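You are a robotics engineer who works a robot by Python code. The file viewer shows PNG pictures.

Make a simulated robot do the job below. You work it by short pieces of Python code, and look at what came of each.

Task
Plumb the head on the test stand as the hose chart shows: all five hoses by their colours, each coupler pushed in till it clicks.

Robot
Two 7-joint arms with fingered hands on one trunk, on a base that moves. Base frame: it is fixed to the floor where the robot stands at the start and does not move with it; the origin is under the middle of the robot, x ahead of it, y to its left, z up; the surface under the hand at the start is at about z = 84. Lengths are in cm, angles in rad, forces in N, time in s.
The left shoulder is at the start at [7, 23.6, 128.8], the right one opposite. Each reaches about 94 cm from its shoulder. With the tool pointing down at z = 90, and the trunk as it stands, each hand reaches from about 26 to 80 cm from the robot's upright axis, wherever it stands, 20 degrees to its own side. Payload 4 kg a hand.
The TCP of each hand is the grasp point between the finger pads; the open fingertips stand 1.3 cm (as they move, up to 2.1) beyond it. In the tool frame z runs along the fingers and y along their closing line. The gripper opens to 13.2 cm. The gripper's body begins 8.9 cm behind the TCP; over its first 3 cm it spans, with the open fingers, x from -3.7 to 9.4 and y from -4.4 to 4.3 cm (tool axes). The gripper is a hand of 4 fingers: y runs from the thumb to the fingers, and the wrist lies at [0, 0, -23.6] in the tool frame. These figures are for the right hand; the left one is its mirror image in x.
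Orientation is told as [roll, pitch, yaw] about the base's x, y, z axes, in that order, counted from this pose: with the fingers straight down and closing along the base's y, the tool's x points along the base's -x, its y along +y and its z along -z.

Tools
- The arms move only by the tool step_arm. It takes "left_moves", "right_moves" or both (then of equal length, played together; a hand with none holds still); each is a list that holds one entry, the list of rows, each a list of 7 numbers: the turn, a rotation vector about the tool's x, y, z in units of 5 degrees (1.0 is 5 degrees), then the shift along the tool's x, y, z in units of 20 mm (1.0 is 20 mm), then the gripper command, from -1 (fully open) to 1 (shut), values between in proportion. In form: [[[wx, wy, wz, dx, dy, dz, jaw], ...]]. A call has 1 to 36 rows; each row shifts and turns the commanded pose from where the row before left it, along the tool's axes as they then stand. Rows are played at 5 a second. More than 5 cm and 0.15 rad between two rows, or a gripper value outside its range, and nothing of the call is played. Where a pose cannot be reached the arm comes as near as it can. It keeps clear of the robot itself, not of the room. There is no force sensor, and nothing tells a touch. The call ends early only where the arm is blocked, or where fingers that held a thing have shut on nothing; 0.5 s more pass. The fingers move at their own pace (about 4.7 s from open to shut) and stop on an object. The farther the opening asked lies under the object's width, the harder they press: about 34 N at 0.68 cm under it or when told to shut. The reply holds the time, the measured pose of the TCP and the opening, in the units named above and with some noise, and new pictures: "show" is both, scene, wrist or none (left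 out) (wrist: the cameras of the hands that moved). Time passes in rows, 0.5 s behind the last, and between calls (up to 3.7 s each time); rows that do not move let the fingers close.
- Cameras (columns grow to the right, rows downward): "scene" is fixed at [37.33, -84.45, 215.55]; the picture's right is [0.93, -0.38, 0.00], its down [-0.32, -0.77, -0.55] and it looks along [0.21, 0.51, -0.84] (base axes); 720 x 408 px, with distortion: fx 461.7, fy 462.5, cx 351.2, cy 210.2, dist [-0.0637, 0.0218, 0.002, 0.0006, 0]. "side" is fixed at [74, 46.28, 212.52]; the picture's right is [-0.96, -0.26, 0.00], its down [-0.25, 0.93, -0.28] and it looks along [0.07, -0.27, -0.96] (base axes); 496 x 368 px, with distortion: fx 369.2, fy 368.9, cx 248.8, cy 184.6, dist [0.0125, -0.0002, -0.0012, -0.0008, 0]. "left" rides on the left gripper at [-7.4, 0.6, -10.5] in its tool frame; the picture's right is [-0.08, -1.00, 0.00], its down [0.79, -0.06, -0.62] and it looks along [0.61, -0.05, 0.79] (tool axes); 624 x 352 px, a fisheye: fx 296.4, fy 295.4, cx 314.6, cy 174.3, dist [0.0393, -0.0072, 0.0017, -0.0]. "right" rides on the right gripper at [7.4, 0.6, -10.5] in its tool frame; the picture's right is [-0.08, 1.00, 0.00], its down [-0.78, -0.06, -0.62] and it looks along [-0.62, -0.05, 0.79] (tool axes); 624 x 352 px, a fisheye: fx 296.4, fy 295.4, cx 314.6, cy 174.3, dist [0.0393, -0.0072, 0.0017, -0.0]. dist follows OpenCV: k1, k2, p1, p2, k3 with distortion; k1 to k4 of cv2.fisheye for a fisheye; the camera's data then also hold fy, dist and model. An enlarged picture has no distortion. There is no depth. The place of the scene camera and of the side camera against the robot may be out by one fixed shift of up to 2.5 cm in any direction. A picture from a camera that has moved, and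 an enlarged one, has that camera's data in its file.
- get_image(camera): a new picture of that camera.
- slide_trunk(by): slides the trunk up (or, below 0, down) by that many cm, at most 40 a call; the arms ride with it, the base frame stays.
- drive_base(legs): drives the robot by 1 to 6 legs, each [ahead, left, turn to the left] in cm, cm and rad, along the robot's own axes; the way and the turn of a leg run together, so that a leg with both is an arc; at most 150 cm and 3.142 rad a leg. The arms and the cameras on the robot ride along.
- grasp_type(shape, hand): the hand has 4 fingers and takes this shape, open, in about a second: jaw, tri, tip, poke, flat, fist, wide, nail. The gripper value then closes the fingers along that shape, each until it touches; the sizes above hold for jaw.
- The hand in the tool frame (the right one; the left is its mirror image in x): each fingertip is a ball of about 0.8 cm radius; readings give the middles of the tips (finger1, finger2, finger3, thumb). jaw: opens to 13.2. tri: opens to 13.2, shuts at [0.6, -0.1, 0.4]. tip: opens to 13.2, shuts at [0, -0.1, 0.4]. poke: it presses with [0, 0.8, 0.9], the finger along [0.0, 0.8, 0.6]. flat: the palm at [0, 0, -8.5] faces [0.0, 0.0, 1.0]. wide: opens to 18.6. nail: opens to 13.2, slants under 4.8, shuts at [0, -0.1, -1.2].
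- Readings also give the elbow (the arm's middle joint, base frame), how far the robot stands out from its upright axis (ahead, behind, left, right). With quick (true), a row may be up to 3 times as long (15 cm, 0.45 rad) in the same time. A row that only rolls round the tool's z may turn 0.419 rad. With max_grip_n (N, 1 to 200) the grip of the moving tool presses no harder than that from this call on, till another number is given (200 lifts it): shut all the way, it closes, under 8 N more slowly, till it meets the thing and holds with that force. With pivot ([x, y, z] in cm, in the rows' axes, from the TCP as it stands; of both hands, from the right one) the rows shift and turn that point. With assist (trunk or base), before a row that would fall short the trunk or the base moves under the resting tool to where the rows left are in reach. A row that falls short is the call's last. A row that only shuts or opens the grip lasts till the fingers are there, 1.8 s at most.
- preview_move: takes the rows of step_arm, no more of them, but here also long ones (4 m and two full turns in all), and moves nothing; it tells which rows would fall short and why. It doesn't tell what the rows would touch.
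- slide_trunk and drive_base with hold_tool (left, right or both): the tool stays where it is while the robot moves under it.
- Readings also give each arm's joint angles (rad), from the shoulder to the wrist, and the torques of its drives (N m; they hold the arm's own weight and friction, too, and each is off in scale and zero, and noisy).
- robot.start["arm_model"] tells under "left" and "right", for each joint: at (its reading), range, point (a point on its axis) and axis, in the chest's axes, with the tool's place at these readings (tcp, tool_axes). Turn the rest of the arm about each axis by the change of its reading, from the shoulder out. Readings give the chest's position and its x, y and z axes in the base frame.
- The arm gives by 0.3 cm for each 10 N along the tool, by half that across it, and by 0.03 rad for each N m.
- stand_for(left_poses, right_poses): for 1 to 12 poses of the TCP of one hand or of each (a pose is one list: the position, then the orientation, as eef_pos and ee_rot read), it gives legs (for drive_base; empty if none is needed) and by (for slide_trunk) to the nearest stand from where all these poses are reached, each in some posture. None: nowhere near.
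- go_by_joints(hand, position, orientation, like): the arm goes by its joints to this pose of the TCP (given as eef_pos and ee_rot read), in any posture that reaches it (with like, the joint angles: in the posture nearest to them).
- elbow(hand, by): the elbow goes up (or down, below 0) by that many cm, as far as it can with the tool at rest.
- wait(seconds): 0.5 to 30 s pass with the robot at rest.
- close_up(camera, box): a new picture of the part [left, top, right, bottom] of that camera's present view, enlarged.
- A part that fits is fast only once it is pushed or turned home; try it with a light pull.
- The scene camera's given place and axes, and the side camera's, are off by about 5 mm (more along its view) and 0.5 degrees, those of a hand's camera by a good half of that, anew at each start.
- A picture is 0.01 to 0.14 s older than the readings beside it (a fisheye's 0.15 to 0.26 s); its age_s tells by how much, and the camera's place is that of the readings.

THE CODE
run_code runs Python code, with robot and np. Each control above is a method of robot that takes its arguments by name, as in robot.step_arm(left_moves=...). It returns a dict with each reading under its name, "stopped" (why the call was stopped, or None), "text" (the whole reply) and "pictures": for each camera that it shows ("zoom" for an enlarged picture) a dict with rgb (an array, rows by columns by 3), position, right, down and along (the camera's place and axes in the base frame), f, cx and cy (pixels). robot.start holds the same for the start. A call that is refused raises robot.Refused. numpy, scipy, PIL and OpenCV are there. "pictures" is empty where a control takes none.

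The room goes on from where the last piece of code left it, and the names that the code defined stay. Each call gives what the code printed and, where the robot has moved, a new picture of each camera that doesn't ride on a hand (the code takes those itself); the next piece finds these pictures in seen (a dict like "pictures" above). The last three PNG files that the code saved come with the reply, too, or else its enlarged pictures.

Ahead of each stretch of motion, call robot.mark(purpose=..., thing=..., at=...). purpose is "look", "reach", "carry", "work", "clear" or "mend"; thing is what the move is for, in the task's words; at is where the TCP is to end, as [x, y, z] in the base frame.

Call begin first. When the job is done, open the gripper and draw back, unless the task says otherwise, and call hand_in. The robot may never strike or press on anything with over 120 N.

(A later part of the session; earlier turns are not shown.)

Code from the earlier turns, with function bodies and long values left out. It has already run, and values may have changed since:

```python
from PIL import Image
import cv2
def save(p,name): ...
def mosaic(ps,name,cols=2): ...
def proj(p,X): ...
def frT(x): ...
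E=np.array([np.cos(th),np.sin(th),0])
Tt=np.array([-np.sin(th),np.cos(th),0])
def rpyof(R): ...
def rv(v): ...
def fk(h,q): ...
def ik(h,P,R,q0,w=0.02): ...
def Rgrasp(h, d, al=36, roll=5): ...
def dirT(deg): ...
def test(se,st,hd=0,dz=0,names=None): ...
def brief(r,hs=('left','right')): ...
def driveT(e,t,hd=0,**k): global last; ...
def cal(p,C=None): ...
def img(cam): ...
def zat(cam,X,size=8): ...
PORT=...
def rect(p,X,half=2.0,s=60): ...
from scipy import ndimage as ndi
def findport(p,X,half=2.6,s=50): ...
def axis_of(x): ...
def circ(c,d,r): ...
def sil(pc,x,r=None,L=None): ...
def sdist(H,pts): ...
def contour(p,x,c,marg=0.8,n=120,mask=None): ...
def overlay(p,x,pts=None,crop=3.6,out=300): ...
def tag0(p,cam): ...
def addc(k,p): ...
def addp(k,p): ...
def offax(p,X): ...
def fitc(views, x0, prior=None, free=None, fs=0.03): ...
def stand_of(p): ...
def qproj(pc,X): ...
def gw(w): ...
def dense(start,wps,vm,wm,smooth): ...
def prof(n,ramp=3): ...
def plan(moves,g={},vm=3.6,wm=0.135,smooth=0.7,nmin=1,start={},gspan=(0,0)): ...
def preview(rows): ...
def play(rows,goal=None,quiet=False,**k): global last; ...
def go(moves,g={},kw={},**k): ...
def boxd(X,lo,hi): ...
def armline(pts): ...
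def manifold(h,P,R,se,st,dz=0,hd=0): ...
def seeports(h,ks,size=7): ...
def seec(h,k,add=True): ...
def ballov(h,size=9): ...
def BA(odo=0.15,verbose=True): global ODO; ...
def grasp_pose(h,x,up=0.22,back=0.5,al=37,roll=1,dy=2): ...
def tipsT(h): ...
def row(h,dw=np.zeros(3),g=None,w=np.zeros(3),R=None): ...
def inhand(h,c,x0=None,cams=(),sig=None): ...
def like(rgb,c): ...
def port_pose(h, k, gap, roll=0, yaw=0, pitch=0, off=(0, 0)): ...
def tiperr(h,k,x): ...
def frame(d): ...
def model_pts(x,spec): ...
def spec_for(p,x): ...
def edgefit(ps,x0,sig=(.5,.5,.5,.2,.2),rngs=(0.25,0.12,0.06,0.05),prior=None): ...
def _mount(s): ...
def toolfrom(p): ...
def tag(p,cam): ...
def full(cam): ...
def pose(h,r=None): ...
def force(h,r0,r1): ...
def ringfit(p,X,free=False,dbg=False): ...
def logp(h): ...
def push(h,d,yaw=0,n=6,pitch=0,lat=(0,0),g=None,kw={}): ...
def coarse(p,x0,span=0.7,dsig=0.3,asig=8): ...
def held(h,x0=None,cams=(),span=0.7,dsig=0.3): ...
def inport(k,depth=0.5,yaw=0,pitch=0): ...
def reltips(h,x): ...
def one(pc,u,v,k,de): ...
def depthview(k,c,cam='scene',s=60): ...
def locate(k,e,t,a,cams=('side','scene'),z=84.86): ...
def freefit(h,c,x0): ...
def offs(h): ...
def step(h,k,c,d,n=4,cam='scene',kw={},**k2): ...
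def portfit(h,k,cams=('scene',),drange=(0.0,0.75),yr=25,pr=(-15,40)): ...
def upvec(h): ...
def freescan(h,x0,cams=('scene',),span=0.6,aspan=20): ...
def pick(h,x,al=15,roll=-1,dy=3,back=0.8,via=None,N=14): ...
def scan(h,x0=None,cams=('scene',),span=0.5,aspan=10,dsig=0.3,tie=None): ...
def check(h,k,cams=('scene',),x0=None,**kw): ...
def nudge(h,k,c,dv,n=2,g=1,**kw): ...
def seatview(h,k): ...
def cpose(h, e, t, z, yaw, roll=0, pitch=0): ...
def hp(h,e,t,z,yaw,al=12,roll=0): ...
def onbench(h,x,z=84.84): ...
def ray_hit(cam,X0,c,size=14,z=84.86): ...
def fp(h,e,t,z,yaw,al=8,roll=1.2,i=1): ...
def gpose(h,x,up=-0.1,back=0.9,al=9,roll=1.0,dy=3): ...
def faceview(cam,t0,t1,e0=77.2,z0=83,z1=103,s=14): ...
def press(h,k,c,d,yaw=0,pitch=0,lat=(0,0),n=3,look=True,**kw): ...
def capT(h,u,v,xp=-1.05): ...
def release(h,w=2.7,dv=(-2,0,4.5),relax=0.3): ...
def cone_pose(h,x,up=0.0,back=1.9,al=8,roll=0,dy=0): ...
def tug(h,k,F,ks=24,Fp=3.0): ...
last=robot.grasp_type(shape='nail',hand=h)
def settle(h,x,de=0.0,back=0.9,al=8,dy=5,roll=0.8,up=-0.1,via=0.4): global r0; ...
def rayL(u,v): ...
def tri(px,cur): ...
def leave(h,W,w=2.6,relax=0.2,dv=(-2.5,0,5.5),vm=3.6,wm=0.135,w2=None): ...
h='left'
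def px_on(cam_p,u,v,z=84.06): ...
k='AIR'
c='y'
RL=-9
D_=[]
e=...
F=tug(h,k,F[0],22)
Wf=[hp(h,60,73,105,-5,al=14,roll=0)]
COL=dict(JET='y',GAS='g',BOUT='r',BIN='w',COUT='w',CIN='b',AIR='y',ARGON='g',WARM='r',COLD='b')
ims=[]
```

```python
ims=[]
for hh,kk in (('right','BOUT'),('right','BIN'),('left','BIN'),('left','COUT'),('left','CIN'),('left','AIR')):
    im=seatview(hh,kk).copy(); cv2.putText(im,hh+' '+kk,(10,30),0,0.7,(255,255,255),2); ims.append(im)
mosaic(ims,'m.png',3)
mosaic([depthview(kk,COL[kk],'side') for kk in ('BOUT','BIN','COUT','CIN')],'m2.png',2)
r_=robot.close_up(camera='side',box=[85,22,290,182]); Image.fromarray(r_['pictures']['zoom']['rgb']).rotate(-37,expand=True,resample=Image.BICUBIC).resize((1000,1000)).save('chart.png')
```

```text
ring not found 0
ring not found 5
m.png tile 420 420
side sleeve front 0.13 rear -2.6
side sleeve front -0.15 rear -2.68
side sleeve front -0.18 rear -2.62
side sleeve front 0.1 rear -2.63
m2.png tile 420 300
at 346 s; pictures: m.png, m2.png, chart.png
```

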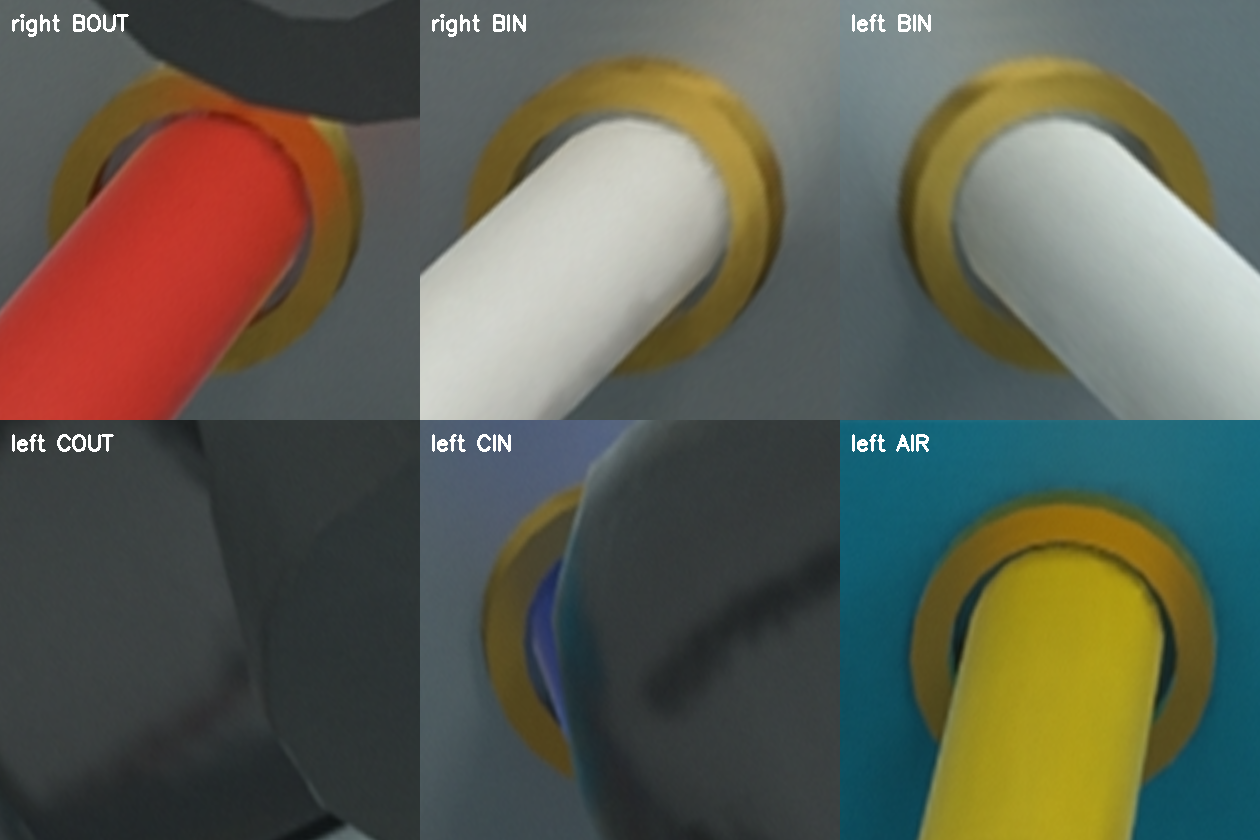

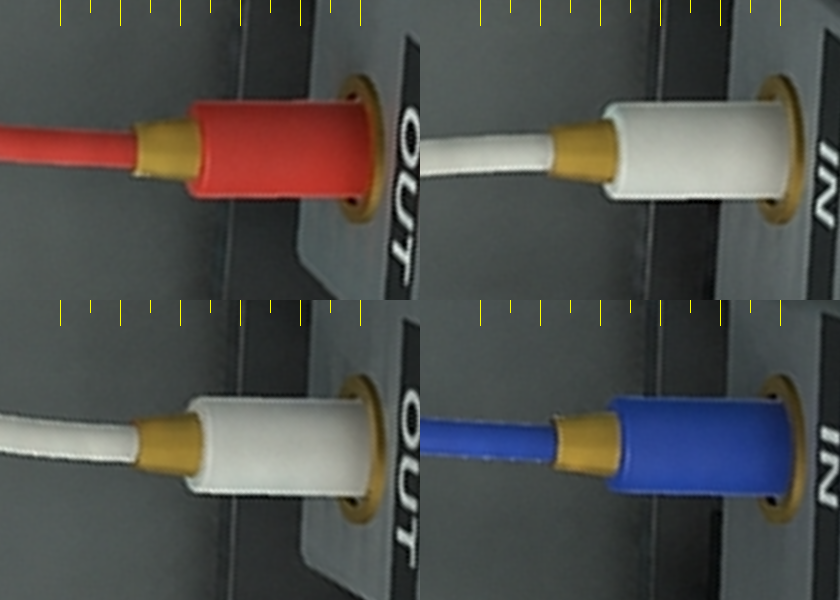

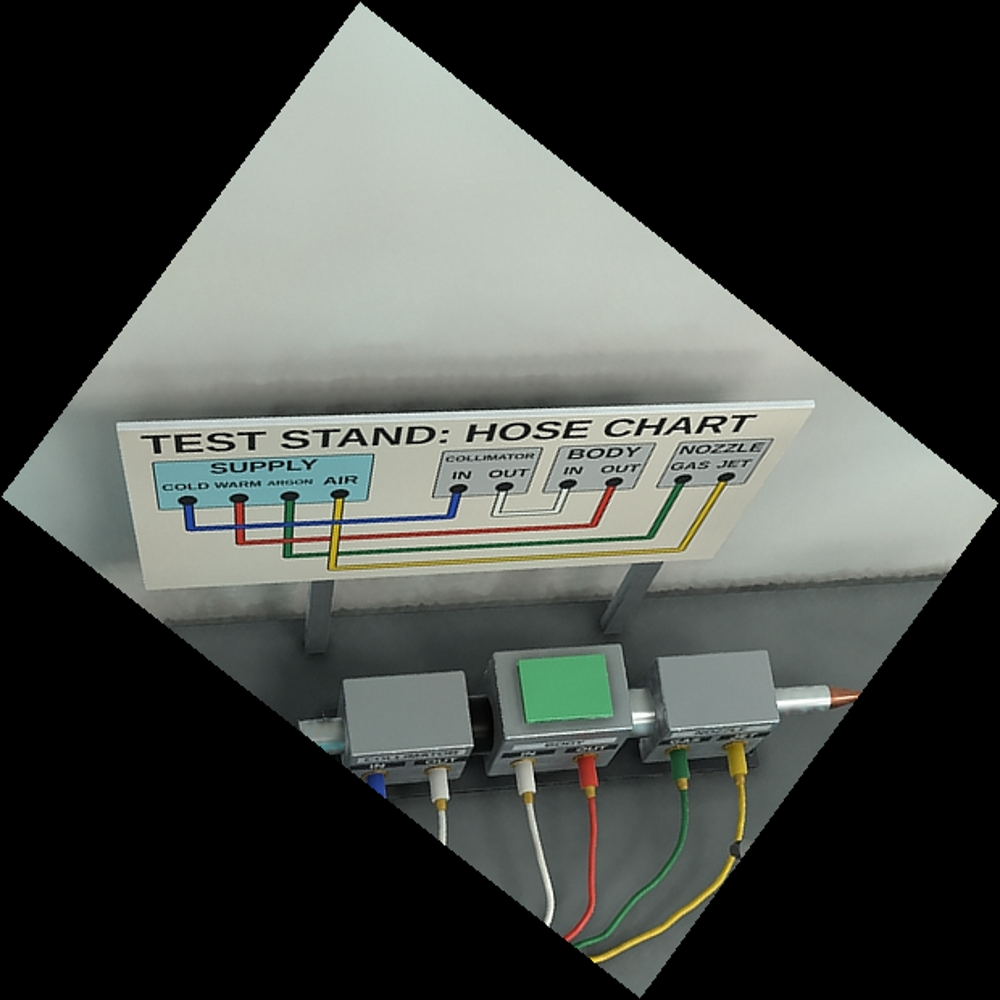

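```python
def fine(kk,cam='scene',n=4,s=200):
    acc=0
    for i in range(n):
        p=zat(cam,PORT[kk]-2*E+0.03*i*Tt); pc=cal(p); v=PORT[kk]-pc['position']; w=np.cross(E,v); w/=np.linalg.norm(w)
        if w@Tt<0: w=-w
        ee,ww=np.meshgrid(np.arange(-4.4,0.4,1/s),np.arange(1.4,-1.4,-1/s)); Q=PORT[kk]+ee[...,None]*E+ww[...,None]*w
        q=proj(pc,Q.reshape(-1,3)).reshape(*ee.shape,2).astype(np.float32); acc=acc+cv2.remap(p['rgb'],q[...,0],q[...,1],cv2.INTER_CUBIC).astype(float)/n
    lum=acc.mean(2); e_=ee[0]; w_=np.abs(ww[:,0]+0.05)
    def edge(rows,a,b):
        pr=ndi.gaussian_filter1d(acc[rows].mean(0),3,axis=0,order=1); g=np.linalg.norm(pr,axis=1); m=(e_>a)&(e_<b); g=np.maximum(g-0.5*g[m].max(),0)*m; return (g@e_)/g.sum()
    ring=edge((w_>0.92)&(w_<1.1),-0.3,-0.07); cone=edge(w_<0.2,-4.1,-3.6)
    return ring,cone,acc.clip(0,255).astype(np.uint8)
ims=[]
for kk in COL:
    r1,c1,im=fine(kk); print(kk,round(r1,3),round(c1,3),'cone end to ring',round(r1-c1,3))
    if kk in('BIN','COUT','BOUT','CIN'): ims.append(cv2.resize(im,None,fx=0.62,fy=0.62))
mosaic(ims,'m.png',2)
```

```text
JET -0.138 -3.821 cone end to ring 3.683
GAS -0.146 -3.828 cone end to ring 3.682
BOUT -0.136 -3.805 cone end to ring 3.669
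BIN -0.146 -3.83 cone end to ring 3.684
COUT -0.135 -3.822 cone end to ring 3.688
CIN -0.096 -3.83 cone end to ring 3.733
AIR -0.13 -3.774 cone end to ring 3.644
ARGON -0.133 -3.797 cone end to ring 3.664
WARM -0.13 -3.803 cone end to ring 3.673
COLD -0.096 -3.792 cone end to ring 3.696
m.png tile 596 347
at 346 s; pictures: m.png
```

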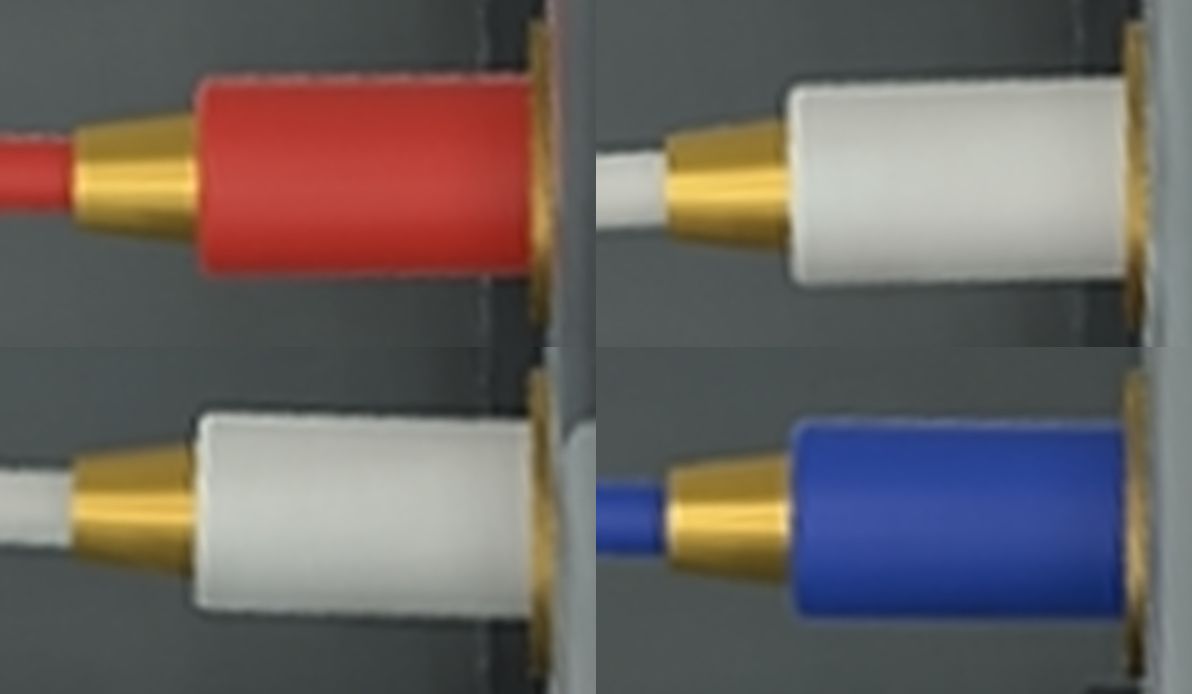

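Request:
hand_in()

```text
Handed in.
```

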